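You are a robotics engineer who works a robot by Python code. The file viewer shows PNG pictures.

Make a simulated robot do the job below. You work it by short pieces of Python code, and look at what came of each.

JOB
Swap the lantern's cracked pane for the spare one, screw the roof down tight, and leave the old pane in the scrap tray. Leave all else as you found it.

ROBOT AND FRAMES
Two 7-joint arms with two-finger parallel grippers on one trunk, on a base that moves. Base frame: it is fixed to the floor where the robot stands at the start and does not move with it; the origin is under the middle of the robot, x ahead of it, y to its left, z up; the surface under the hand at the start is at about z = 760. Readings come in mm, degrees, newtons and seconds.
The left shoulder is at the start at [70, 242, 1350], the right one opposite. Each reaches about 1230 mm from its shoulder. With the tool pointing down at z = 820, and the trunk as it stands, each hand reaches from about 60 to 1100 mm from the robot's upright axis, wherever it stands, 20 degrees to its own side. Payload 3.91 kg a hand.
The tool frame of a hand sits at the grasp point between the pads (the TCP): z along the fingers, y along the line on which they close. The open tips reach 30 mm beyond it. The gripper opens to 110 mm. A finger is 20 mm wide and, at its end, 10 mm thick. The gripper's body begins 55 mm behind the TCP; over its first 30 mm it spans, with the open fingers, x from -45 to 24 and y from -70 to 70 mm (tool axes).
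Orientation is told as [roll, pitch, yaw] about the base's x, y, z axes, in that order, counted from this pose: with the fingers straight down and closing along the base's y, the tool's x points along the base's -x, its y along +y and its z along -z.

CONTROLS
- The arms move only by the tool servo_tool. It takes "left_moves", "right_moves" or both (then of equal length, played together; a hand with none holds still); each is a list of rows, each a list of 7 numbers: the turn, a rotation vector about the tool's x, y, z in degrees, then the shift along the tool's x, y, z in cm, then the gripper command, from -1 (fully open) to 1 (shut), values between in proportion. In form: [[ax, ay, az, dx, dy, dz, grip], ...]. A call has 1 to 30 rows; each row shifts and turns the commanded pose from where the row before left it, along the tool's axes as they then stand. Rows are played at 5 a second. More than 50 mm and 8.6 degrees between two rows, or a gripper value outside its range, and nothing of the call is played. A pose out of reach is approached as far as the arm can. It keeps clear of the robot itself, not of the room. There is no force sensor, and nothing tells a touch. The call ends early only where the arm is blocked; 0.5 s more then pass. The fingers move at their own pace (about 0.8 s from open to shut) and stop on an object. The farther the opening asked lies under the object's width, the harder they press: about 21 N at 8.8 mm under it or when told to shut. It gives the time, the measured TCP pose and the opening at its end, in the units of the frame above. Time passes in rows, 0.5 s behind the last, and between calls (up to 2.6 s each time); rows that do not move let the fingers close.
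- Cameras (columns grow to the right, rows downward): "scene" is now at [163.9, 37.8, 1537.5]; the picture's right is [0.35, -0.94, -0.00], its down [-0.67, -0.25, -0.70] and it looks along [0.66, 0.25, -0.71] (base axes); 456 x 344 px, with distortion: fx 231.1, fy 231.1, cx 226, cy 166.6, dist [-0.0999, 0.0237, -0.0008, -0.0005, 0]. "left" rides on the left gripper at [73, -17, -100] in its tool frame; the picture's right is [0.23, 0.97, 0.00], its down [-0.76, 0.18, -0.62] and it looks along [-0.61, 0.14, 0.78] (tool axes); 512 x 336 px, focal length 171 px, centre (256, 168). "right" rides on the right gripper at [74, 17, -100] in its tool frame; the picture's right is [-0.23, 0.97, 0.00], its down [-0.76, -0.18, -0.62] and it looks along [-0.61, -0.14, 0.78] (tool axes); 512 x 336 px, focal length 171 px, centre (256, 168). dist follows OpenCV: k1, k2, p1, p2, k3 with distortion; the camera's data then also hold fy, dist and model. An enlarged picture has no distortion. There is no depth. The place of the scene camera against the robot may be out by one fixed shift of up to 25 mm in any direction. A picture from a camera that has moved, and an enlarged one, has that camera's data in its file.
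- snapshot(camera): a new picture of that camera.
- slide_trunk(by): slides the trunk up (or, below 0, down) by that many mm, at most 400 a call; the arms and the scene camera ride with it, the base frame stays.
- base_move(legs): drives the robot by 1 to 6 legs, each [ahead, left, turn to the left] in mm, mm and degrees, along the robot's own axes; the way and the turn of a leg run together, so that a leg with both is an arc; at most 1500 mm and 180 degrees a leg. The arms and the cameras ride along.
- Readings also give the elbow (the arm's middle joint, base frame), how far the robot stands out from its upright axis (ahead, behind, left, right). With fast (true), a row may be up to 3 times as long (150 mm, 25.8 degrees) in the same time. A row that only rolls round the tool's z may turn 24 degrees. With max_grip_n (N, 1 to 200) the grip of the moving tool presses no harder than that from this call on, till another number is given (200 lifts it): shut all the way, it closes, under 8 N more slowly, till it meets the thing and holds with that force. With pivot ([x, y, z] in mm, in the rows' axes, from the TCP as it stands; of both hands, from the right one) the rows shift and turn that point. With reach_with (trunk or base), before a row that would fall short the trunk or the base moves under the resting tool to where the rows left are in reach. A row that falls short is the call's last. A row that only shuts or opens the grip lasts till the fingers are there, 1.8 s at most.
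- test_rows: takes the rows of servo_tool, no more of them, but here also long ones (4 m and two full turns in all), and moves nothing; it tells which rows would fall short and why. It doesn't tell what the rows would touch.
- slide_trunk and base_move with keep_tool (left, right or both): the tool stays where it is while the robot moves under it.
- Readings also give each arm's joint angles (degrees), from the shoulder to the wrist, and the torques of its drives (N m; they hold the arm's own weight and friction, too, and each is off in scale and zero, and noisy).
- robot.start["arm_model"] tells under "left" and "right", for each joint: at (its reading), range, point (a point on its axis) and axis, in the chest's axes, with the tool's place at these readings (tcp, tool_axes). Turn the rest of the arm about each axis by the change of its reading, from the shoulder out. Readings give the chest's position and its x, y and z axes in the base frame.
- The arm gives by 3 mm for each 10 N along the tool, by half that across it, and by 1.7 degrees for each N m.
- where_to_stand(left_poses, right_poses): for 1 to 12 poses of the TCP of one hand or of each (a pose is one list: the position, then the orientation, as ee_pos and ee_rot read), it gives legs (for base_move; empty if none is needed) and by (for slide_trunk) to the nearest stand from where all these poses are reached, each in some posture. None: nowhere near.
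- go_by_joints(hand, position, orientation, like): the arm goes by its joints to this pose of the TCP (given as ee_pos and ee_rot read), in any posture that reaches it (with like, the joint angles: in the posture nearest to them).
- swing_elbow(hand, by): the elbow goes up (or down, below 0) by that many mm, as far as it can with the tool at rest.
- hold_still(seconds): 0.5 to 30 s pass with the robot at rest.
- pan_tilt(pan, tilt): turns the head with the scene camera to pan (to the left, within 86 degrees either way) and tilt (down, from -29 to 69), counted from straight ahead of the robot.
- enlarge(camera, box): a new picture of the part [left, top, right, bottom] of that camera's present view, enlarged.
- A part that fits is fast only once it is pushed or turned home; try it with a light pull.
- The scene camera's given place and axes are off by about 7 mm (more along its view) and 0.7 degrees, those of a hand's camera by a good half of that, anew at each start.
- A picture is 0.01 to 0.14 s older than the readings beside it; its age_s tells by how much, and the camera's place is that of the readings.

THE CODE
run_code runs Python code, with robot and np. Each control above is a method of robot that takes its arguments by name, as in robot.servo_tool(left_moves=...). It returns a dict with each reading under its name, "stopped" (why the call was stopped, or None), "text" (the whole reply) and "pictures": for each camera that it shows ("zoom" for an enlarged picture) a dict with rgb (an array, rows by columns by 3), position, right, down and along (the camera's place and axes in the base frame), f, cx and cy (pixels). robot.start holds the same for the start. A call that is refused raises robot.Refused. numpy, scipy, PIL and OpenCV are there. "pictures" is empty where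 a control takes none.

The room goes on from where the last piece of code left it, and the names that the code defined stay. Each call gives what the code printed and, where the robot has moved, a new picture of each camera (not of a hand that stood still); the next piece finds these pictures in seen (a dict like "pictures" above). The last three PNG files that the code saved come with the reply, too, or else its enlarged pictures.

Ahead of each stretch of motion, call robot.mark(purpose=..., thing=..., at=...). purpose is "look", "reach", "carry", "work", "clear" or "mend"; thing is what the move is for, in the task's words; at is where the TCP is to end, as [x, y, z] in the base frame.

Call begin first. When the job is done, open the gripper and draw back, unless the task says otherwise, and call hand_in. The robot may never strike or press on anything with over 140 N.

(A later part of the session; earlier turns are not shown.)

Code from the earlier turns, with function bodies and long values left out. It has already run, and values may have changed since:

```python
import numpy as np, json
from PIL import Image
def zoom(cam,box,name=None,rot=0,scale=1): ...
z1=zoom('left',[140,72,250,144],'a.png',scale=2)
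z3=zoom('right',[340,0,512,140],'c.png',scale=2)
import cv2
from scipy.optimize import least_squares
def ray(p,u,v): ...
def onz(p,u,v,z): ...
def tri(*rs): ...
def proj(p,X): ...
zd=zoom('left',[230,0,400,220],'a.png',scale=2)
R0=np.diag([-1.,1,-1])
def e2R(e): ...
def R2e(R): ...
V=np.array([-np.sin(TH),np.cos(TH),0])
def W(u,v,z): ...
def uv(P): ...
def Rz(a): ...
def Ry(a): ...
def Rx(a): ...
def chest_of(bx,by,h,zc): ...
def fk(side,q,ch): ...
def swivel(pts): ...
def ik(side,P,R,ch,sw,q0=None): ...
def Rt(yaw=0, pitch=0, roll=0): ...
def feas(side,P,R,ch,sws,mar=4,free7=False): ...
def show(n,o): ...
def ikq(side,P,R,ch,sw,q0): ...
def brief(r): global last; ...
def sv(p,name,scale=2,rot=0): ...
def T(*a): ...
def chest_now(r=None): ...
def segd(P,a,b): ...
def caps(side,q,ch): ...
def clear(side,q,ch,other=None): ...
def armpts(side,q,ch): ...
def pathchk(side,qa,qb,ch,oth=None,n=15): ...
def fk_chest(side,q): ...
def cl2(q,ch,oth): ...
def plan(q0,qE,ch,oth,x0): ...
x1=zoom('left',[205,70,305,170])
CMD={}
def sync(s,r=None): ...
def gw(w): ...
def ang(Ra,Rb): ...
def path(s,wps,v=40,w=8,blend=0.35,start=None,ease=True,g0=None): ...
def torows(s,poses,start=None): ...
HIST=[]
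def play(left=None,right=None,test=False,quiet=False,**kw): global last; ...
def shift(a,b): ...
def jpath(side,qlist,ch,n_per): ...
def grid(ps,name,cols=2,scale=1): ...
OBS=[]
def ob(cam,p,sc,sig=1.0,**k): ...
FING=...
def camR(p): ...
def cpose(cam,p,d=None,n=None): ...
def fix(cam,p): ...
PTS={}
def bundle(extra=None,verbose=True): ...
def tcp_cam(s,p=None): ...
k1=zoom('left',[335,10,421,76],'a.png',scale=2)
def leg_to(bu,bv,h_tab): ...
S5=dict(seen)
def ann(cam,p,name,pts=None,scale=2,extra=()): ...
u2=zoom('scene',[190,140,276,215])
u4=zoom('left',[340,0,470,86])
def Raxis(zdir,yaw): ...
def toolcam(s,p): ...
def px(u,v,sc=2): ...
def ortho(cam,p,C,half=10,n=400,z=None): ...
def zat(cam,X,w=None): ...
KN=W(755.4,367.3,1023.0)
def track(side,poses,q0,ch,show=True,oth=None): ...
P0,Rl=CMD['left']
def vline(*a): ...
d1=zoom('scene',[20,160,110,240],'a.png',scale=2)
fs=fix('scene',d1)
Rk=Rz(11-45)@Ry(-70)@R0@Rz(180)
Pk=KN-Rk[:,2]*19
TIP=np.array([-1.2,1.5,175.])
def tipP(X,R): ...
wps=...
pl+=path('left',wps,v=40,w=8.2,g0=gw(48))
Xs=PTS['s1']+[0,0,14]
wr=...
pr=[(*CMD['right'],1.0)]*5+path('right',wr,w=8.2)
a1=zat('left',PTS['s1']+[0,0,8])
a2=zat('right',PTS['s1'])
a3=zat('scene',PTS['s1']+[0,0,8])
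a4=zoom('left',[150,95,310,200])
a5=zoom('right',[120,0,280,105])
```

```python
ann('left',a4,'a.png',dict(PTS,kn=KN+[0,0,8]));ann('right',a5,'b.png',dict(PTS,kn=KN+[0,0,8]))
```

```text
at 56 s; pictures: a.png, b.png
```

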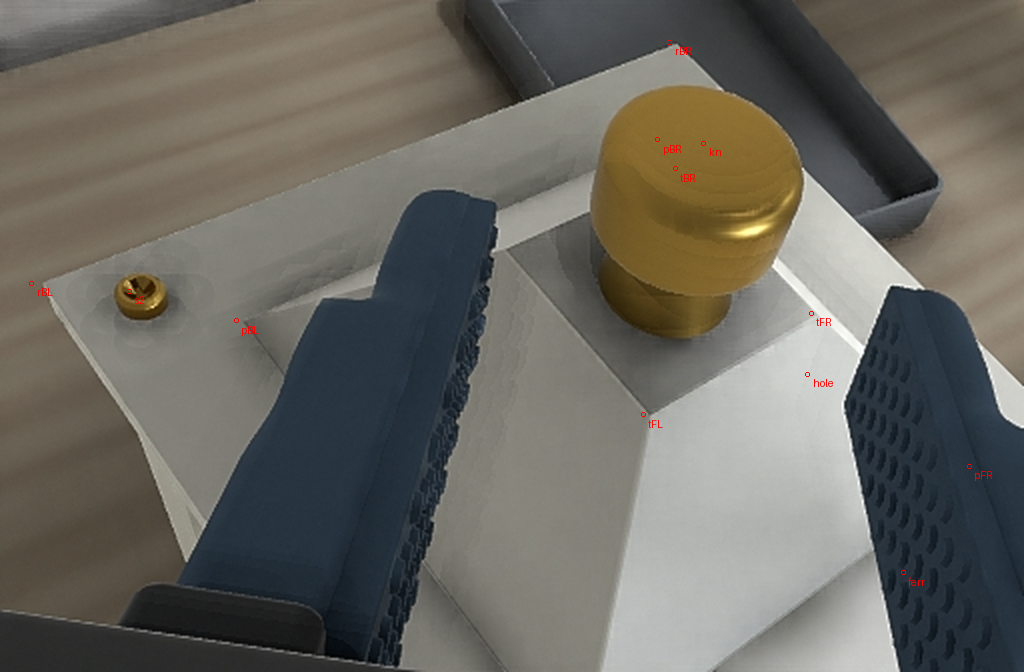

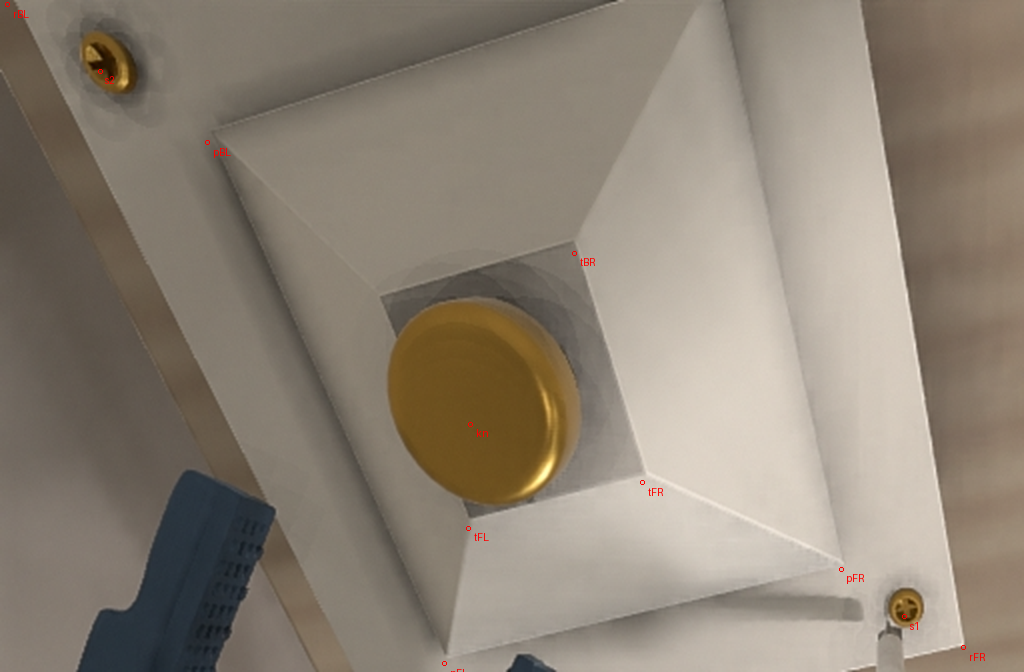

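```python
OBS[:]=[o for o in OBS if not(o[2] in('rFR','rFL') and (o[1] is z1 or o[1] is z3 or o[1] is x1))]
ob('right',a2,2,s1=(514,319),pFR=(398,235),rFR=(622,387),tFR=(25,66))
ob('right',a5,2,s1=(906,608),s2=(101,59),pFR=(845,563),pBL=(212,131),pFL=(448,656),tFR=(647,474),tBR=(576,240),tFL=(470,519),tBL=(380,297),rFR=(963,645))
ob('left',a4,2,s2=(140,287),rBL=(41,284),rBR=(677,43),pBL=(243,322),tFL=(650,415),tFR=(819,317),tBL=(506,250))
ob('left',a1,2,1.5,rFR=(618,420),foot=(410,185),bit1=(521,349))
ob('scene',a3,2,rFR=(456,413),rFL=(133,168),rBR=(771,162),pFL=(240,165),pBR=(667,162),s1=(454,360),tFL=(370,92),tBR=(533,90),bit1=(444,333))
for s in FING: FING[s]=[(p,uvv,(X[0]*0.98,X[1],X[2])) for p,uvv,X in FING[s]]
bundle()
Pm,Rm=tcp_cam('right',a2);print(Pm,R2e(Rm),'bit in tool',Rm.T@(PTS['bit1']-Pm))
tq=toolcam('right',a2)
print('fin',onz(tq,*px(480,340),171),'shaft end',onz(tq,*px(483,366),162),'shaft',[onz(tq,*px(487,570),z) for z in (95,100,105)])
Pl,Rl_=tcp_cam('left',a1);print(Pl,Pl-CMD['left'][0],Pm-CMD['right'][0])
f4=fix('left',a4);f5=fix('right',a5)
print('knob top',tri(ray(f4,*px(700,150)),ray(f5,*px(472,402))))
```

```text
CAL {'left': array([-0.73, -1.34,  6.56,  0.13,  0.13,  0.12]), 'right': array([-3.79, -2.05, -1.56,  0.33,  0.16,  0.02]), 'scene': array([ 3.78,  0.91, 11.5 , -0.01, -0.74,  0.15])}
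rms 0.5344795411256531 bad [('left', 'pBR', array([-2.4,  0.3]))]
fing [ 1.6 -1.   1.6  1.5  0.7 -0.5 -1.4  0.9  2.7 -4.7  2.2 -1.3 -1.7 -0.7 -3.1  1.3]
pose noise [[ 0.2  0.1  0.1]
 [ 0.4 -0.6 -0.1]
 [-0.2  0.1 -1. ]
 [-0.4  0.3 -0.5]
 [ 0.4  0.5 -0.3]
 [ 0.9 -0.   0.2]
 [-0.4 -0.2  0. ]
 [ 0.3 -0.5  0. ]
 [-0.2  0.2  0.8]
 [-0.1  0.2 -0. ]
 [-1.3 -0.1  0.8]
 [-0.  -0.   0. ]
 [ 0.   0.  -0. ]]
b1 [ 843.4 -191.   780.6] [ 791.4 -348.4  780.6]
b2 [ 920.7 -172.9  779.1] [ 870.8 -345.4  779.1]
b3 [ 853.7 -153.6  779.5] [ 808.8 -313.7  779.5]
b4 [ 909.9 -210.4  780.2] [ 853.  -380.2  780.2]
bit1 [616.6 430.6 976.2] [687.4 305.  976.2]
ferr [654.5 344.3 772.9] [708.2 213.1 772.9]
foot [719.8 217.1 763.4] [748.   75.8 763.4]
h1 [ 866.5 -177.6  780.1] [ 816.7 -339.7  780.1]
h2 [ 897.4 -186.5  779.7] [ 845.3 -354.3  779.7]
hFL [1046.7   25.2  761.5] [1032.3 -175.   761.5]
hFR [1068.9 -110.9  767.8] [1028.1 -312.9  767.8]
hole [742.9 342.5 791.8] [794.6 194.5 791.8]
pBL [714.4 566.6 962.2] [809.4 419.9 962.2]
pBR [734.3 461.3 962.1] [808.8 312.7 962.1]
pFL [609.5 546.9 962.4] [702.6 420.5 962.4]
pFR [628.8 441.8 962.5] [701.6 313.7 962.5]
rBL [735.3 597.3 961.8] [835.7 446.1 961.8]
rBR [764.6 440.3 961.8] [834.6 286.3 961.8]
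rFL [578.3 567.9 961.7] [676.1 447.1 961.7]
rFR [607.6 411.1 960.7] [674.9 287.6 960.7]
s1 [618.3 426.6 965.7] [688.4 300.7 965.7]
s2 [725.2 582.  965.7] [823.  433.  965.7]
tBL [687.3 527.5 998.1] [775.3 386.7 998.1]
tBR [694.7 488.1 998.4] [775.  346.6 998.4]
tFL [648.5 520.1 998.2] [735.8 386.8 998.2]
tFR [655.8 481.3 998.3] [735.5 347.3 998.3]
tip [553.1 342.9 767. ] [608.4 231.1 767. ]
[ 619.8  432.  1154.2] [  -0.2    0.1 -168.9] bit in tool [ -3.7   1.4 178. ]
fin [  2.2   1.8 171. ] shaft end [  1.6   1.9 162. ] shaft [array([ 2. ,  1.2, 95. ]), array([  0.1,   0.9, 100. ]), array([ -1.8,   0.6, 105. ])]
[ 619.8  541.4 1044.1] [-4.1  4.6  0.3] [ 0.6  3.3 -0.3]
knob top (array([ 673.7,  504.2, 1027.8]), array([0.7, 0.7]))
at 56 s; pictures: none, as the robot has not moved
```

```python
fu=fix('left',u4);C=W(755.4,366.9,0)
def zaxis(p,u,v,C):
    o,d=ray(p,*px(u,v));t=((C-o)[:2]@d[:2])/(d[:2]@d[:2]);X=o+t*d;return X[2].round(1),np.linalg.norm((X-C)[:2]).round(1)
print([zaxis(fu,*a,C) for a in((405,310),(573,346),(385,392),(505,420),(312,425),(518,475),(262,515),(458,565))])
KN=W(755.4,366.9,1021.0);Pk=KN-Rk[:,2]*19
offL=Pl-CMD['left'][0]
TIP=np.array([-1.8,1.7,177.5])
Xs_tool=onz(tq,*px(514,319),Pm[2]+0.6-965.7);print('screw in tool',Xs_tool)
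dP=Rm@(Xs_tool-TIP)+[0,0,5];print(dP)
robot.mark(purpose="reach",thing="roof knob (to steady the lantern) and near roof screw",at=list(map(float,Pk)))
pl=path('left',[(Pk-offL,Rk,gw(40))],v=18)
pr=path('right',[(CMD['right'][0]+dP,None,None)],v=3)
play(left=pl,right=pr,quiet=True)
print(tcp_cam('left')[0]-Pk)
b0=zoom('left',[190,100,350,205],'a.png',scale=2)
```

```text
[(np.float64(999.1), np.float64(12.6)), (np.float64(998.7), np.float64(11.0)), (np.float64(1009.1), np.float64(9.0)), (np.float64(1008.8), np.float64(8.5)), (np.float64(1015.5), np.float64(16.2)), (np.float64(1014.8), np.float64(14.5)), (np.float64(1028.6), np.float64(16.1)), (np.float64(1027.7), np.float64(14.5))]
screw in tool [ -1.1   6.  189.1]
[ 1.5 -4.  -6.7]
[ 0.7 -0.   0.9]
at 58 s; pictures: scene, right, left, a.png
```

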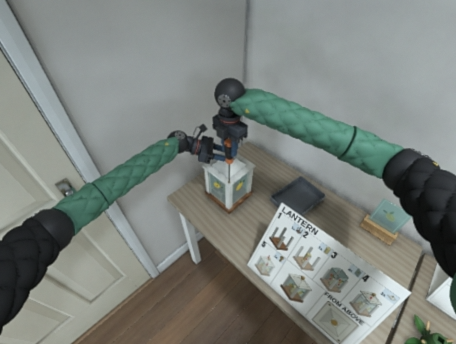

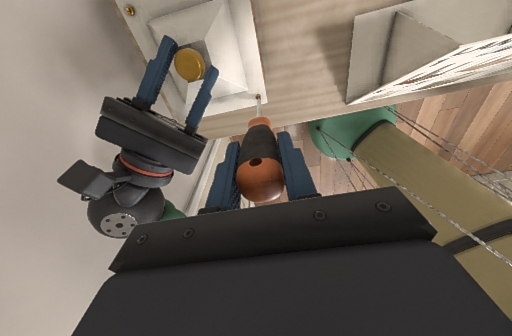

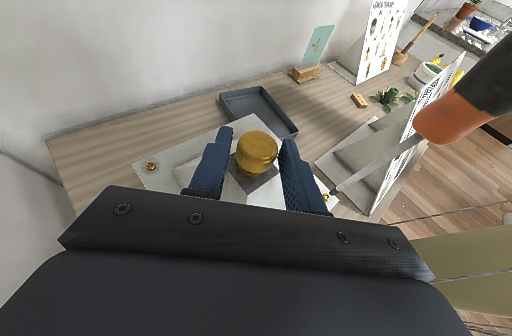

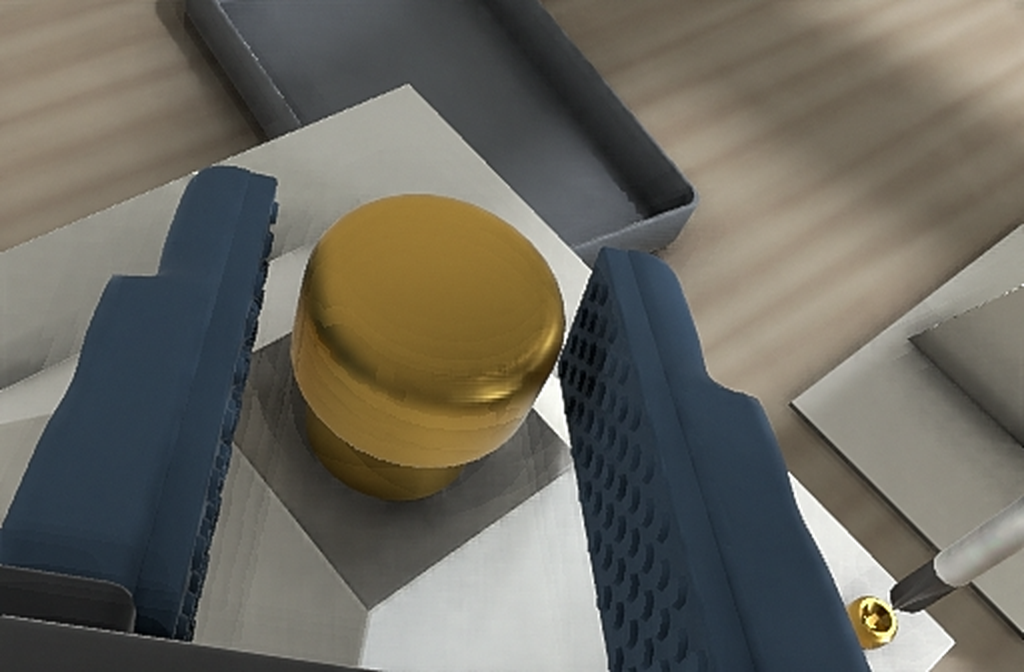

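```python
tl=toolcam('left',b0)
oa,da=ray(tl,*px(294,340));_,db=ray(tl,*px(565,335));m=da+db;m/=np.linalg.norm(m);dist=15.4/np.sin(np.arccos(da@db)/2);print('knob centre in tool',oa+m*dist)
play(left=[(*CMD['left'],1.0)])
def crop(p,u,v,half=64,k=3):
    im=Image.fromarray(p['rgb']).crop((int(u)-half,int(v)-half,int(u)+half,int(v)+half));return np.array(im.resize((2*half*k,2*half*k),Image.BICUBIC)),(int(u)-half,int(v)-half,k)
VIEW={}
def look(X,name='a.png',cams=('left','right','scene'),half=64,k=3,save=True):
    ims=[]
    for c in cams:
        p=zat(c,X);u,v=proj(fix(c,p),X);im,o=crop(p,u,v,half,k);ims.append(im);VIEW[c]=(p,o,im)
    if save: grid(ims,name,cols=len(cams))
    return ims
def vray(c,u,v,tool=False):
    p,(u0,v0,k),im=VIEW[c];n=im.shape[1]
    return ray(toolcam(c,p) if tool else fix(c,p),u0+((u%n)+.5)/k,v0+(v+.5)/k)
look(PTS['s1'],k=4)
```

```text
knob centre in tool [ 3.3 -0.6 10.9]
t 58.4 stopped None
left [658.9, 513.3, 1026.6] [-0.1, 70.2, 145.8] w 31.0 uv [ 744.7  378.1 1026.6] q [48.8, 22.4, -61.3, 71.2, -60.3, 54.8, -80.7] elbow uv [ 125.  389. 1155.]
right [619.8, 425.7, 1149.7] [-0.3, 0.1, -168.8] w 31.6 uv [ 689.6  299.6 1149.7] q [60.9, 30.7, -66.0, 101.3, -113.9, 101.5, 111.6] elbow uv [ 829. -178. 1257.]
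base [173.7, -205.1, 60.1] chest [184.5, -192.6, 1477.9] [940.0, 270.0, 518.0, 582.0]
left meas-cmd [-1.9  3.7 -0.6] [-0.1 -0.2 -0.1]
at 58 s; pictures: scene, left, a.png
```

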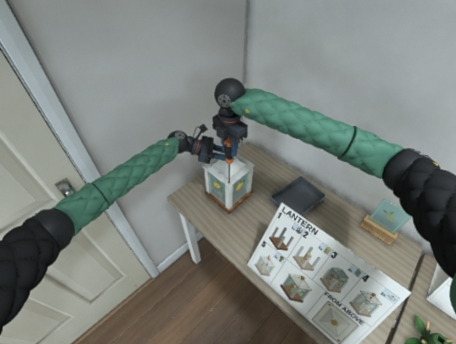

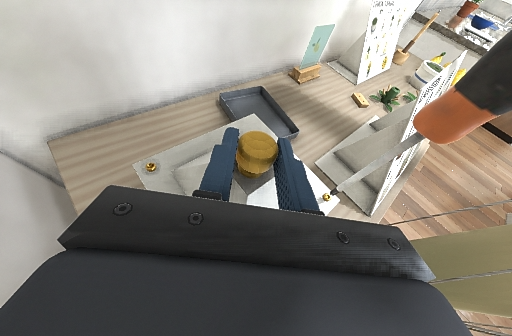

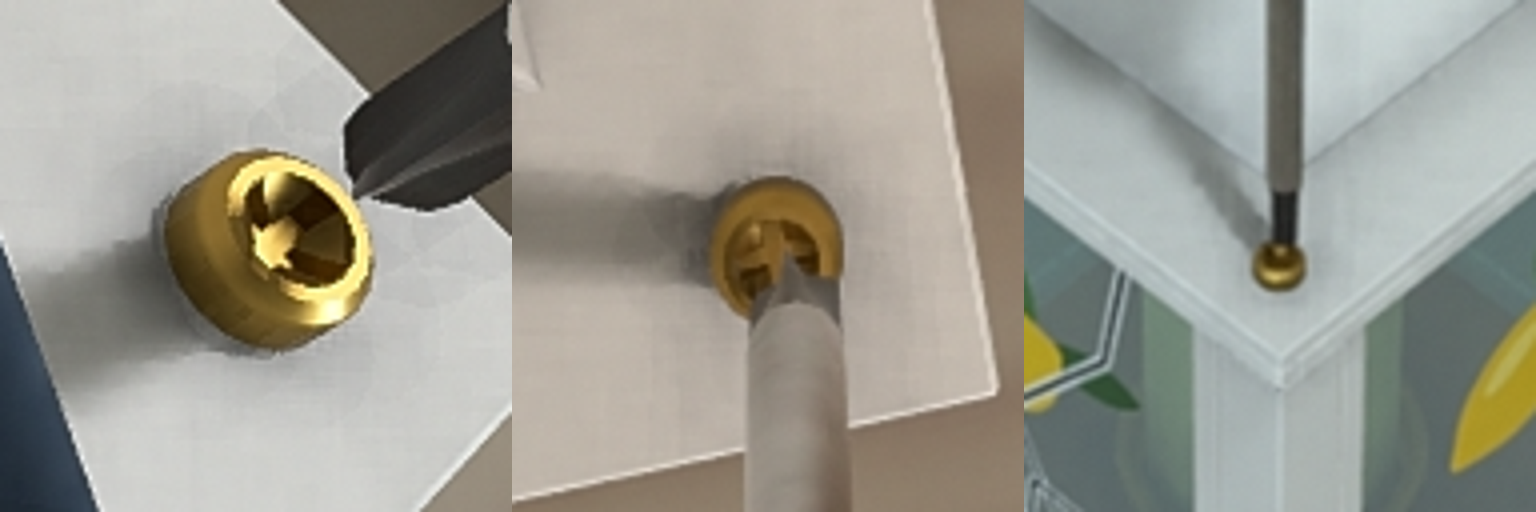

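```python
def rel(X,items):
    """items: (cam,(u,v) of screw,(u,v) of bit, weights (wu,wv)); least squares 3D offset bit - screw"""
    A=[];b=[]
    for c,s_,t_,wt in items:
        p,(u0,v0,k),im=VIEW[c];q=fix(c,p)
        J=np.array([(proj(q,X+e)-proj(q,X-e))/2 for e in np.eye(3)]).T*k
        for i in (0,1):
            if wt[i]: A.append(J[i]*wt[i]);b.append((t_[i]-s_[i])*wt[i])
    A=np.array(A);b=np.array(b);d=np.linalg.lstsq(A,b,rcond=None)[0];return d,A@d-b
Xs,e=tri(vray('left',302,227),vray('right',778,262),vray('scene',1279,256));print(Xs,e)
p,o,im=VIEW['right'];tp=(proj(toolcam('right',p),TIP)-o[:2])*o[2]-.5;print('TIP model px',tp+[512,0])
with np.printoptions(precision=2):
    print(rel(Xs,[('left',(302,227),(355,199),(1,1)),('right',(778,262),(793,0),(1,0)),('scene',(1279,256),(1286,0),(1,0))]))
    print(rel(Xs,[('left',(302,227),(355,199),(1,1)),('right',(778,262),tp+[512,0],(1,.5)),('scene',(1279,256),(1286,0),(1,0))]))
Pm,Rm=tcp_cam('right',p);print(Pm,Pm+Rm@TIP)
```

```text
[618.1 425.6 967.5] [0.7 0.5 0.8]
TIP model px [800.4 283.8]
(array([-0.17, -1.03,  2.94]), array([-0.53, -0.79,  1.04, -4.27]))
(array([-0.23, -1.44,  2.5 ]), array([ 0.86,  0.2 , -0.06, -3.9 , -3.09]))
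[ 619.9  425.6 1148.3] [618.1 424.4 970.8]
at 58 s; pictures: none, as the robot has not moved
```

```python
robot.mark(purpose="work",thing="near roof screw: seat the bit and unscrew",at=list(map(float,Pm+[0.2,1.1,-6])))
P0,Rr=CMD['right']
play(right=[(P0+[0.2,1.1,-1],Rr,1),(P0+[0.2,1.1,-3],Rr,1),(P0+[0.2,1.1,-5.5],Rr,1),(P0+[0.2,1.1,-7.5],Rr,1)])
look(Xs,k=4)
Pm,Rm=tcp_cam('right',VIEW['right'][0]);print(Pm,Pm+Rm@TIP,Pm-CMD['right'][0],last['right_joint torques'])
print([h['right_joint torques'] for c,h in HIST[-3:]])
```

```text
t 59.5 stopped None
left [658.9, 513.3, 1026.6] [-0.1, 70.2, 145.8] w 31.0 uv [ 744.7  378.1 1026.6] q [48.8, 22.4, -61.4, 71.2, -60.3, 54.8, -80.7] elbow uv [ 125.  389. 1155.]
right [620.1, 426.1, 1141.6] [-0.4, 0.1, -168.8] w 31.6 uv [ 690.   300.  1141.6] q [60.6, 30.7, -66.2, 101.0, -114.3, 100.9, 111.4] elbow uv [ 828. -181. 1256.]
base [173.7, -205.1, 60.1] chest [184.5, -192.8, 1478.0] [940.0, 270.0, 518.0, 582.0]
right meas-cmd [-0.8  0.4  1.2] [ 0.4 -0.   0.2]
[ 620.   426.6 1142.7] [618.1 425.5 965.2] [-0.8  0.9  2.3] [39.82, 5.23, 15.47, 5.76, -0.42, -0.39, 0.11]
[[41.83, 3.81, 16.3, 4.86, -0.51, -0.39, 0.1], [42.21, 4.82, 16.61, 6.13, -0.24, -0.46, 0.16], [39.82, 5.23, 15.47, 5.76, -0.42, -0.39, 0.11]]
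at 59 s; pictures: scene, right, a.png
```

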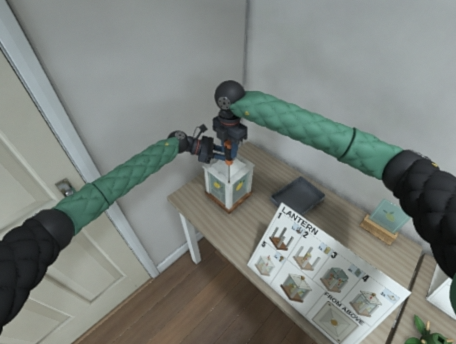

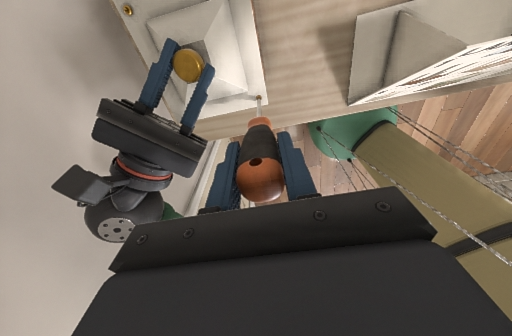

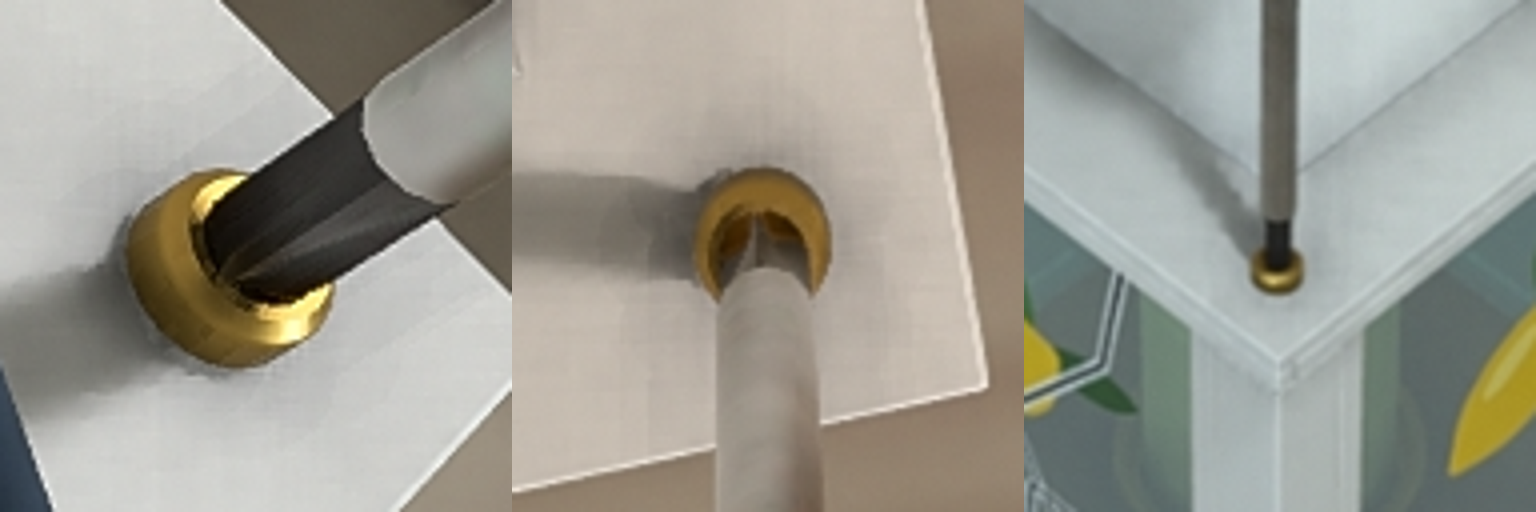

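```python
o,d=vray('right',762,245,tool=True);print('screw top in tool',o+d*(175.2-o[2])/d[2])
def roll(deg,step=22,pv=None,quiet=False,first=8):
    """deg>0: anticlockwise seen from above, about the bit"""
    global last
    pv=np.array(TIP if pv is None else pv,float)
    n=int(np.ceil(abs(deg)/step))+1
    w=np.ones(n);w[0]=w[-1]=0.5;a=-deg*w/w.sum()
    r=robot.servo_tool(right_moves=[[0,0,float(x),0,0,0,1.0] for x in a],pivot=[float(x) for x in pv])
    P,R=CMD['right'];Rn=R@Rz(-deg);CMD['right']=(P+R@pv-Rn@pv,Rn);last=r
    HIST.append((dict(CMD),{k:v for k,v in r.items() if k!='pictures'}))
    if r['stopped'] or 'short' in r['text']: print('!!!',r['text'])
    if not quiet:
        print('t',r['time'],'yaw',r['right_ee_rot'],'cmd',R2e(Rn),'q',r['right_joint angles'],'tq',r['right_joint torques'],'w',r['right_width'],'elbow',uv(r['right_elbow']).round(0))
    return r
def state():
    Pm,Rm=tcp_cam('right',VIEW['right'][0]);print('tcp',Pm,'tip',Pm+Rm@TIP,'cam-cmd',Pm-CMD['right'][0],'yaw',R2e(Rm))
ims0=[VIEW[c][2] for c in('left','right','scene')]
P0,Rr=CMD['right'];play(right=[(P0+[0,0,-0.8],Rr,1)],quiet=True)
roll(60,step=15)
look(Xs,k=4);state()
```

```text
screw top in tool [ -0.8   1.3 175.2]
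t 61.6 yaw [0.3, 0.1, -109.0] cmd [   0.    0. -109.] q [65.7, 31.8, -73.2, 100.7, -110.4, 96.8, 53.6] tq [36.65, 6.57, 13.17, 2.77, -0.02, -0.47, 0.32] w 31.6 elbow [ 844. -179. 1293.]
tcp [ 617.3  428.7 1142.3] tip [619.2 426.2 964.8] cam-cmd [-1.1  2.8  2.7] yaw [   0.3    0.  -109.1]
at 62 s; pictures: scene, right, a.png
```

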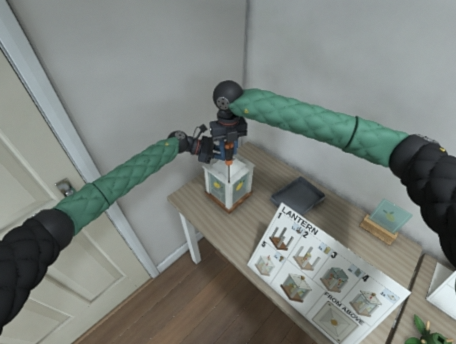

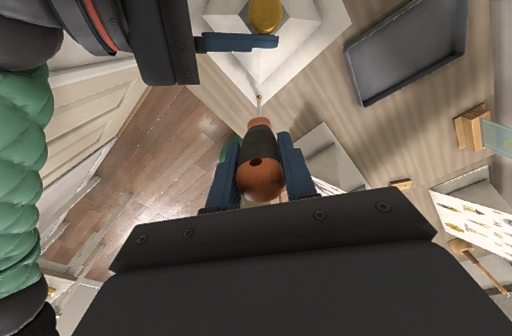

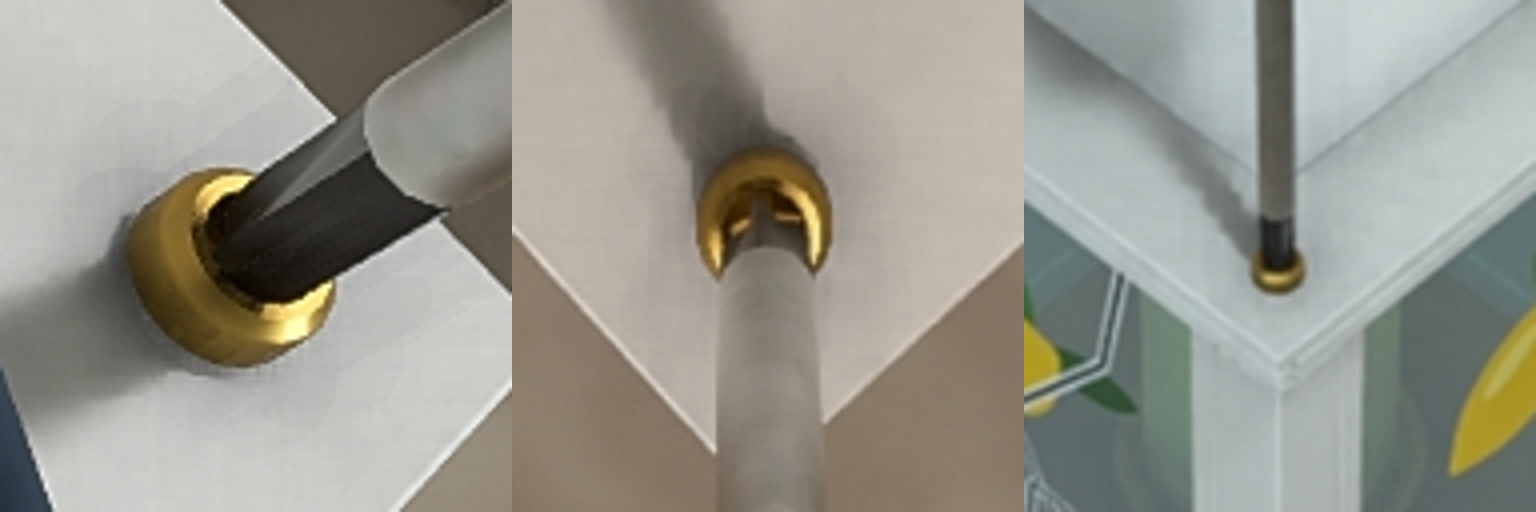

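```python
o,d=vray('right',765,224,tool=True);print('screw top in tool',o+d*(174.8-o[2])/d[2])
TIP=np.array([-1.0,1.3,177.5])
roll(190,step=22)
look(Xs,k=4);state()
grid([ims0[0],VIEW['left'][2],VIEW['right'][2]],'a.png',cols=3)
```

```text
screw top in tool [ -0.6   1.2 174.8]
t 63.9 yaw [0.8, -0.3, 81.3] cmd [ 0.  0. 81.] q [76.8, 34.3, -87.8, 101.2, -102.0, 86.1, -134.1] tq [38.21, 5.22, 13.54, -0.57, -0.49, 0.27, 0.3] w 31.6 elbow [ 868. -176. 1376.]
tcp [ 620.8  423.4 1142.5] tip [617.9 426.  965. ] cam-cmd [ 0.4 -0.   2.9] yaw [ 0.7 -0.4 81.1]
at 64 s; pictures: scene, right, a.png
```

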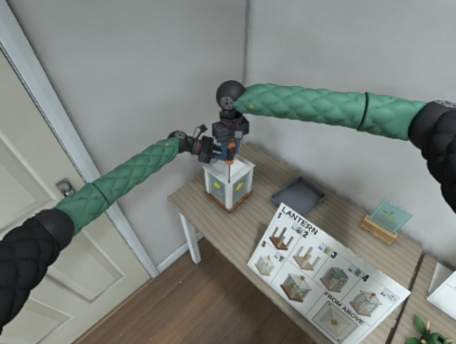

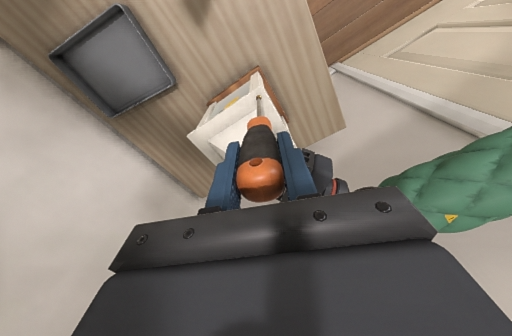

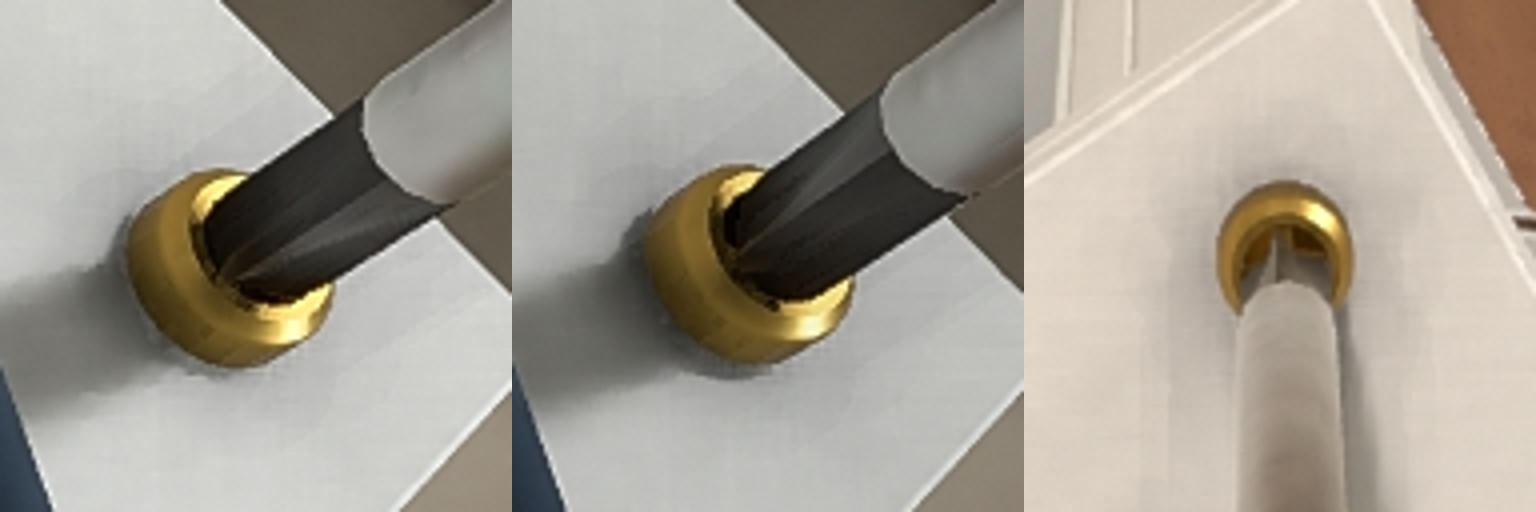

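```python
def brass(rgb):
    h=cv2.cvtColor(rgb,cv2.COLOR_RGB2HSV);return ((h[...,0]>12)&(h[...,0]<34)&(h[...,1]>115)&(h[...,2]>35))
def headfit(p,ztool,dbg=None):
    """centre (tool x,y) of the head's near outline, on the plane ztool"""
    q=toolcam('right',p);n=160;g=np.linspace(-10,10,n)
    X=np.stack([*np.meshgrid(g,g,indexing='ij'),np.full((n,n),ztool)],-1)
    m=proj(q,X.reshape(-1,3)).reshape(n,n,2).astype(np.float32)-.5
    im=cv2.remap(p['rgb'],m[...,0],m[...,1],cv2.INTER_LINEAR);M=brass(im).astype(np.uint8)
    M=cv2.morphologyEx(M,cv2.MORPH_CLOSE,np.ones((7,7)));M=cv2.morphologyEx(M,cv2.MORPH_OPEN,np.ones((3,3)))
    k,lab,stt,cen=cv2.connectedComponentsWithStats(M);i=1+np.argmax(stt[1:,4])
    c=max(cv2.findContours((lab==i).astype(np.uint8),cv2.RETR_EXTERNAL,cv2.CHAIN_APPROX_NONE)[0],key=len)[:,0]
    hull=cv2.convexHull(c)[:,0];Pt=np.c_[g[hull[:,1]],g[hull[:,0]]]
    e=np.array([0.974,0.225]);Pt=Pt[Pt@e>(Pt@e).max()-5.0]
    s=least_squares(lambda x:np.linalg.norm(Pt-x,axis=1)-4.3,Pt.mean(0)-2.5*e,loss='soft_l1',f_scale=.15)
    if dbg is not None:
        cc=(s.x+10)/20*(n-1);im=cv2.circle(im.copy(),(int(round(cc[1])),int(round(cc[0]))),int(4.3/20*n),(255,0,0),1);dbg.append(cv2.resize(im[::-1],(512,512)))
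    return s.x,np.abs(s.fun).mean()
def act(rows):
    """rows about the bit: ('roll',deg) or ('move',world delta)"""
    global last
    P,R=CMD['right'];X=P+R@TIP;out=[]
    for kind,a in rows:
        if kind=='roll': out.append([0,0,float(-a),0,0,0,1.0]);R=R@Rz(-a)
        else: d=R.T@np.array(a,float)/10;out.append([0,0,0,*map(float,d),1.0]);X=X+np.array(a,float)
    r=robot.servo_tool(right_moves=out,pivot=[float(x) for x in TIP]);CMD['right']=(X-R@TIP,R);last=r
    HIST.append((dict(CMD),{k:v for k,v in r.items() if k!='pictures'}))
    if r['stopped'] or 'short' in r['text']: print('!!!',r['text'])
    return r
def rr(deg,step=23.5):
    n=int(np.ceil(abs(deg)/step))+1;w=np.ones(n);w[0]=w[-1]=0.5;return [('roll',x) for x in deg*w/w.sum()]
dbg=[];p=VIEW['right'][0];Pm,Rm=tcp_cam('right',p)
print('seated',headfit(p,177.0,dbg))
LREF=VIEW['left']
act([('move',[0,0,4]),('move',[0,0,4.5]),('move',[0,0,0])]+rr(-270))
look(Xs,k=4,save=False);state()
print('lifted',headfit(VIEW['right'][0],182.5,dbg),last['right_joint angles'])
grid([VIEW['left'][2],VIEW['right'][2]]+dbg,'a.png',cols=2)
```

```text
seated (array([-1.1,  1. ]), np.float64(0.0345972035481242))
tcp [ 619.8  427.1 1149. ] tip [617.9 425.7 971.5] cam-cmd [-0.7  1.3  0.9] yaw [  0.1  -0.2 171. ]
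lifted (array([-0.7,  0.9]), np.float64(0.02015079543747634)) [60.2, 30.3, -65.0, 100.8, -114.3, 102.3, 131.1]
at 68 s; pictures: scene, right, a.png
```

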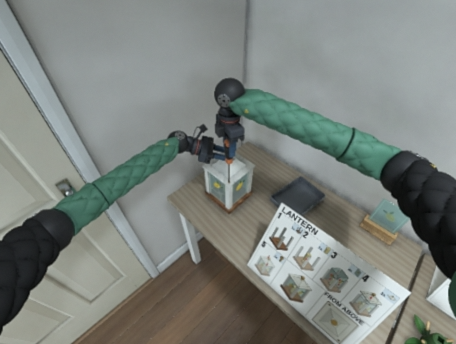

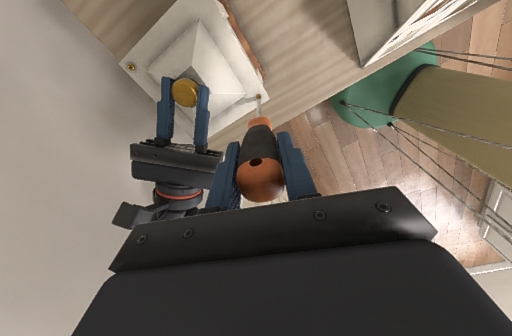

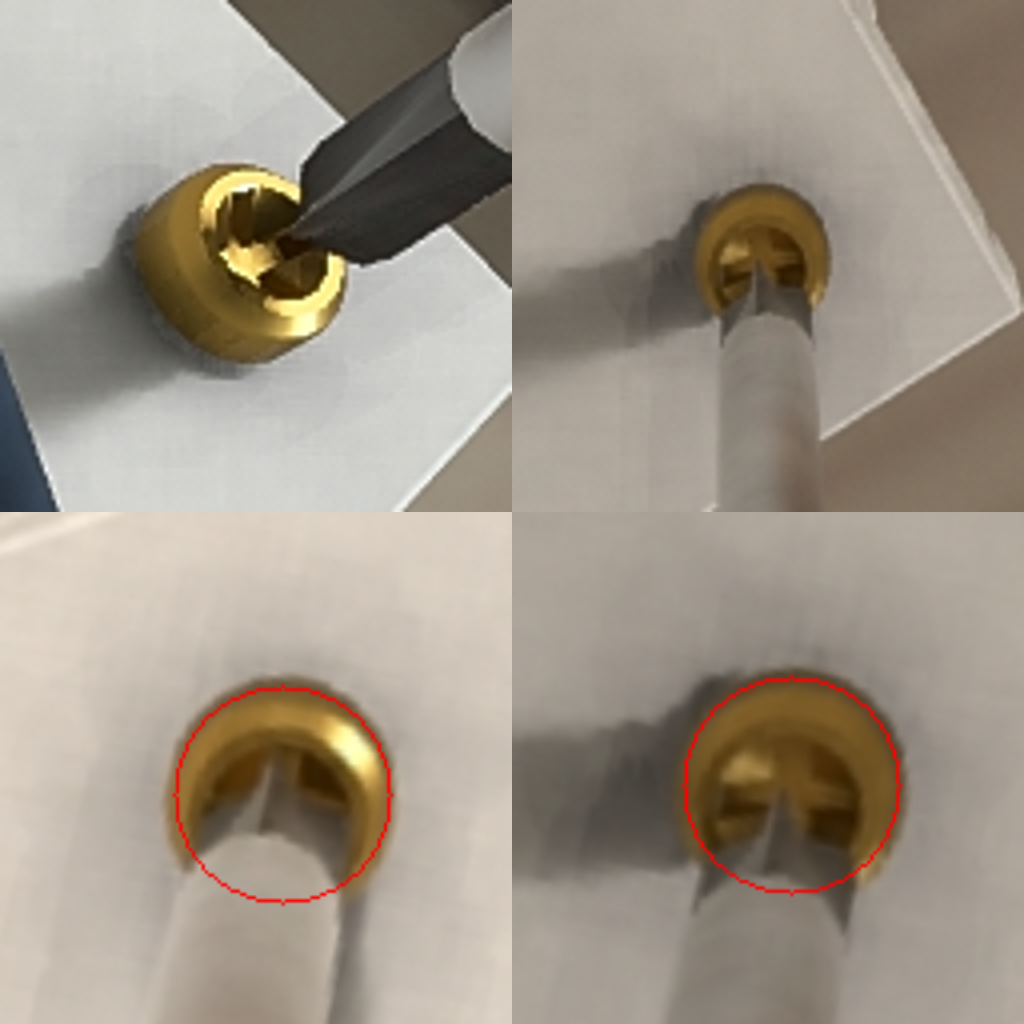

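```python
def leftshot(box):
    return zoom('left',box)
def boxat(cam,X):
    p=robot.snapshot(camera=cam)['pictures'][cam];H,Wd=p['rgb'].shape[:2];u,v=proj(fix(cam,p),X);w=Wd/6;h=H/6
    l=float(np.clip(u-w/2,0,Wd-w));t=float(np.clip(v-h/2,0,H-h));return [l,t,l+w,t+h]
class Gauge:
    def __init__(s,X):
        s.X=np.array(X,float);s.box=boxat('left',X);p=zoom('left',s.box);q=fix('left',p)
        s.J=(proj(q,s.X+[0,0,1])-proj(q,s.X-[0,0,1]))/2
        u,v=proj(q,s.X-[0,0,1.5]);M=brass(p['rgb']).astype(np.uint8);M=cv2.morphologyEx(M,cv2.MORPH_CLOSE,np.ones((5,5)))
        k,lab,stt,cen=cv2.connectedComponentsWithStats(M);i=1+np.argmin([np.hypot(*(c-[u,v]))+1000*(a[4]<150) for c,a in zip(cen[1:],stt[1:])])
        x,y,w,h=stt[i,:4];s.xy=np.array([x,y]);s.T=p['rgb'][y:y+h,x:x+w].astype(np.float32)
        e=s.J/np.linalg.norm(s.J);yy,xx=np.mgrid[:h,:w];t=xx*e[0]+yy*e[1];m=(lab[y:y+h,x:x+w]==i)
        s.M=(m&(t<np.percentile(t[m],72))).astype(np.float32)
    def read(s):
        p=zoom('left',s.box);s.p=p;k=4
        I=cv2.resize(p['rgb'].astype(np.float32),None,fx=1,fy=1)
        r=cv2.matchTemplate(I,s.T,cv2.TM_SQDIFF,mask=np.repeat(s.M[...,None],3,2))
        y,x=np.unravel_index(np.argmin(r),r.shape)
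        def sub(a,b,c): return 0.5*(a-c)/(a-2*b+c)
        d=np.array([x+sub(*r[y,x-1:x+2]),y+sub(*r[y-1:y+2,x])])-s.xy
        return d@s.J/(s.J@s.J),np.cross(s.J,d)/np.linalg.norm(s.J),np.sqrt(r[y,x]/s.M.sum()/3)
    def pic(s):
        u,v=s.xy+np.array(s.T.shape[1::-1])/2+s.J*4;return crop(s.p,u,v,64,3)[0]
G=Gauge(Xs);print(G.J,G.read())
CREF=np.array([-1.0,1.0])
def centre(ztop):
    p=zat('right',CMD['right'][0]+CMD['right'][1]@TIP);Pm,Rm=tcp_cam('right',p)
    c,e=headfit(p,Pm[2]-ztop+2.0);return Rm@np.r_[c-CREF,0],e,Pm
rise=0.0;pics=[];ZT=968.0
def stroke(deg,down,up,corr=(0,0,0)):
    c=np.array(corr,float);c[2]=0
    act([('move',c+[0,0,-down*0.45]),('move',[0,0,-down*0.55]),('move',[0,0,0])]+rr(deg))
    tq=last['right_joint torques'];Pm,Rm=tcp_cam('right');h=G.read();pics.append(G.pic())
    print(' end: tip',Pm+Rm@TIP,'rot',R2e(Rm),'q7',last['right_joint angles'][6],'tq1,7',tq[0],tq[6],'w',last['right_width'],'head %.2f %.1f %.0f'%h)
    if up: act([('move',[0,0,up*0.5]),('move',[0,0,up*0.5])])
    h=G.read();print(' lifted head %.2f %.1f %.0f'%h);return h[0]
for k in range(3):
    d,e,Pm=centre(ZT+rise);print(k,'centre',d,round(e,2),Pm)
    if np.linalg.norm(d)>2.5 or e>0.3: print('check');break
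    h=stroke(270,8.0,8.5,d*0.7 if np.linalg.norm(d)>0.5 else (0,0,0))
    if h-rise>2 or h-rise<0.2: print('unexpected');break
    rise=h
    act(rr(-270))
pics.append(G.pic());grid(pics,'a.png',cols=4)
```

```text
[ 3. -2.] (np.float64(-0.0008928970861606925), np.float64(-0.008728772460411411), np.float32(3.6121223))
0 centre [ 0.2  0.1 -0. ] 0.03 [ 619.8  427.1 1149. ]
Traceback (most recent call last):
  File "code52", line 42, in <module>
    h=stroke(270,8.0,8.5,d*0.7 if np.linalg.norm(d)>0.5 else (0,0,0))
  File "code52", line 35, in stroke
    tq=last['right_joint torques'];Pm,Rm=tcp_cam('right');h=G.read();pics.append(G.pic())
                                                            ~~~~~~^^
  File "code52", line 22, in read
    d=np.array([x+sub(*r[y,x-1:x+2]),y+sub(*r[y-1:y+2,x])])-s.xy
                  ~~~^^^^^^^^^^^^^^^
TypeError: Gauge.read.<locals>.sub() missing 1 required positional argument: 'c'
at 71 s; pictures: scene, right, 161_zoom.png, 163_zoom.png, 166_zoom.png
```

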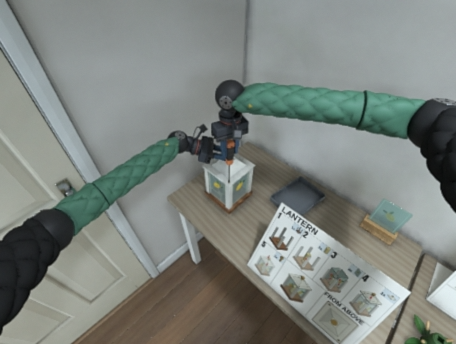

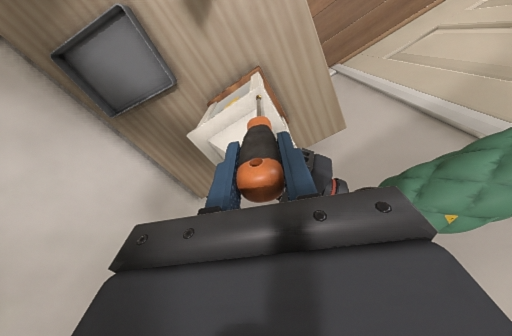

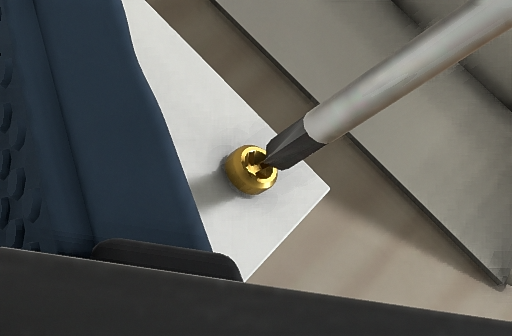

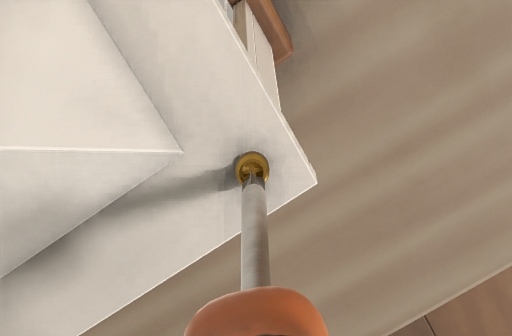

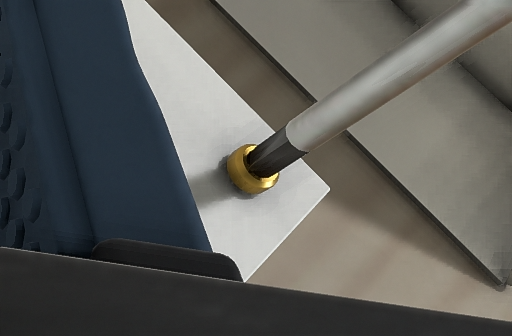

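```python
def bsoft(rgb):
    f=rgb.astype(np.float32);return np.clip(((f[...,0]+f[...,1])/2-f[...,2]-12)/ (f[...,0]+20)/0.45,0,1)
class Gauge:
    def __init__(s,X,p=None,box=None):
        s.X=np.array(X,float);s.box=box or boxat('left',X);p=p or zoom('left',s.box);q=fix('left',p);s.p0=p
        s.J=(proj(q,s.X+[0,0,1])-proj(q,s.X-[0,0,1]))/2
        u,v=proj(q,s.X-[0,0,1.5]);M=brass(p['rgb']).astype(np.uint8);M=cv2.morphologyEx(M,cv2.MORPH_CLOSE,np.ones((7,7)))
        k,lab,stt,cen=cv2.connectedComponentsWithStats(M);i=1+np.argmin([np.hypot(*(c-[u,v]))+1000*(a[4]<150) for c,a in zip(cen[1:],stt[1:])])
        m=(lab==i).astype(np.uint8);s.c=cen[i];ring=cv2.dilate(m,np.ones((7,7)))-cv2.erode(m,np.ones((9,9)))
        yy,xx=np.nonzero(ring);e=s.J/np.linalg.norm(s.J);t=(xx-s.c[0])*e[0]+(yy-s.c[1])*e[1];kk=t<np.percentile(t,62)
        s.xx,s.yy=xx[kk].astype(np.float32),yy[kk].astype(np.float32);s.T=bsoft(p['rgb'])[yy[kk],xx[kk]]
    def read(s,p=None):
        p=p or zoom('left',s.box);s.p=p;B=bsoft(p['rgb']);n=np.array([-s.J[1],s.J[0]])/np.linalg.norm(s.J)
        def cost(h,l):
            d=s.J*h+n*l;return float(((cv2.remap(B,(s.xx+np.float32(d[0]))[None],(s.yy+np.float32(d[1]))[None],cv2.INTER_LINEAR)[0]-s.T)**2).mean())
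        c,h,l=min((cost(h,l),h,l) for h in np.arange(-14,16,.25) for l in np.arange(-8,8.1,1))
        c,h,l=min((cost(a,b),a,b) for a in h+np.arange(-.3,.31,.03) for b in l+np.arange(-1,1.1,.25))
        s.h=h;return h,l,np.sqrt(c)*100
    def pic(s):
        u,v=s.c+s.J*3;return crop(s.p,u,v,64,3)[0]
box=G.box;G=Gauge(Xs,p=VIEW['left'][0],box=box)
print(G.J,G.read(VIEW['left'][0]),G.read(LREF[0]),G.read())
sv(G.pic(),'a.png',1)
print(tcp_cam('right')[0],CMD['right'][0],last['right_joint angles'],last['right_joint torques'])
```

```text
[ 3. -2.] (np.float64(-2.7755575615628914e-16), np.float64(0.0), np.float64(0.0)) (np.float64(0.09999999999999987), np.float64(-0.25), np.float64(12.969735177089442)) (np.float64(0.4399999999999998), np.float64(0.5), np.float64(11.220251079248317))
[ 619.8  425.6 1142.7] [ 620.4  423.4 1140.1] [77.4, 33.9, -88.4, 100.7, -101.4, 86.2, -134.3] [38.94, 4.91, 13.69, 1.9, -0.89, -0.26, 0.27]
at 71 s; pictures: a.png
```

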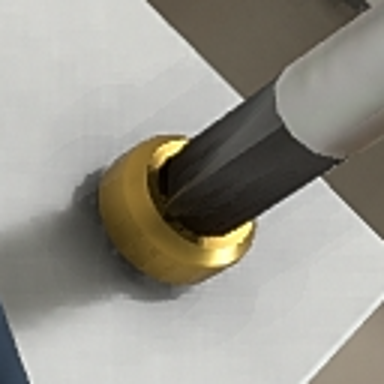

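```python
pics=[]
act([('move',[0,0,4.2]),('move',[0,0,4.3])]);rise=G.read()[0];print(rise)
def unscrew(n,minrise=0.15):
    global rise
    for k in range(n):
        act(rr(-270))
        d,e,Pm=centre(ZT+rise);print(k,'centre',d,round(e,2),Pm)
        if np.linalg.norm(d)>2.5 or e>0.3: print('check');return 'back'
        h=stroke(270,8.0,8.5,d*0.7 if np.linalg.norm(d)>0.5 else (0,0,0))
        if h-rise>2 or h-rise<minrise: print('unexpected');return 'end'
        rise=h
    return 'ok'
print(unscrew(4));pics.append(G.pic());grid(pics,'a.png',cols=3)
```

```text
0.46999999999999975
0 centre [-0.1 -0.1 -0. ] 0.03 [ 620.8  427.1 1147.4]
 end: tip [617.8 425.7 966.2] rot [ 0.3 -0.3 81.1] q7 -133.8 tq1,7 38.18 0.21 w 31.6 head 0.94 0.5 12
 lifted head 0.97 0.2 5
1 centre [-0.8 -0.9 -0. ] 0.05 [ 619.9  427.4 1148.7]
 end: tip [619.3 426.8 966.2] rot [ 0.3 -0.3 80.9] q7 -133.7 tq1,7 36.85 0.22 w 31.6 head 1.10 0.5 13
 lifted head 1.22 0.2 10
2 centre [0.6 1.  0. ] 0.03 [ 619.3  425.9 1149.4]
 end: tip [617.8 426.1 966.5] rot [ 0.5  0.3 80.9] q7 -133.9 tq1,7 39.74 0.19 w 31.6 head 1.40 0.5 15
 lifted head 1.43 0.2 14
3 centre [-0.4  0.4 -0. ] 0.04 [ 619.5  428.2 1150.4]
 end: tip [617.3 426.4 968.4] rot [ 0.3  0.1 80.8] q7 -133.4 tq1,7 40.58 0.22 w 31.6 head 1.60 -0.8 19
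 lifted head 1.38 -0.8 17
unexpected
end
at 104 s; pictures: scene, right, a.png
```

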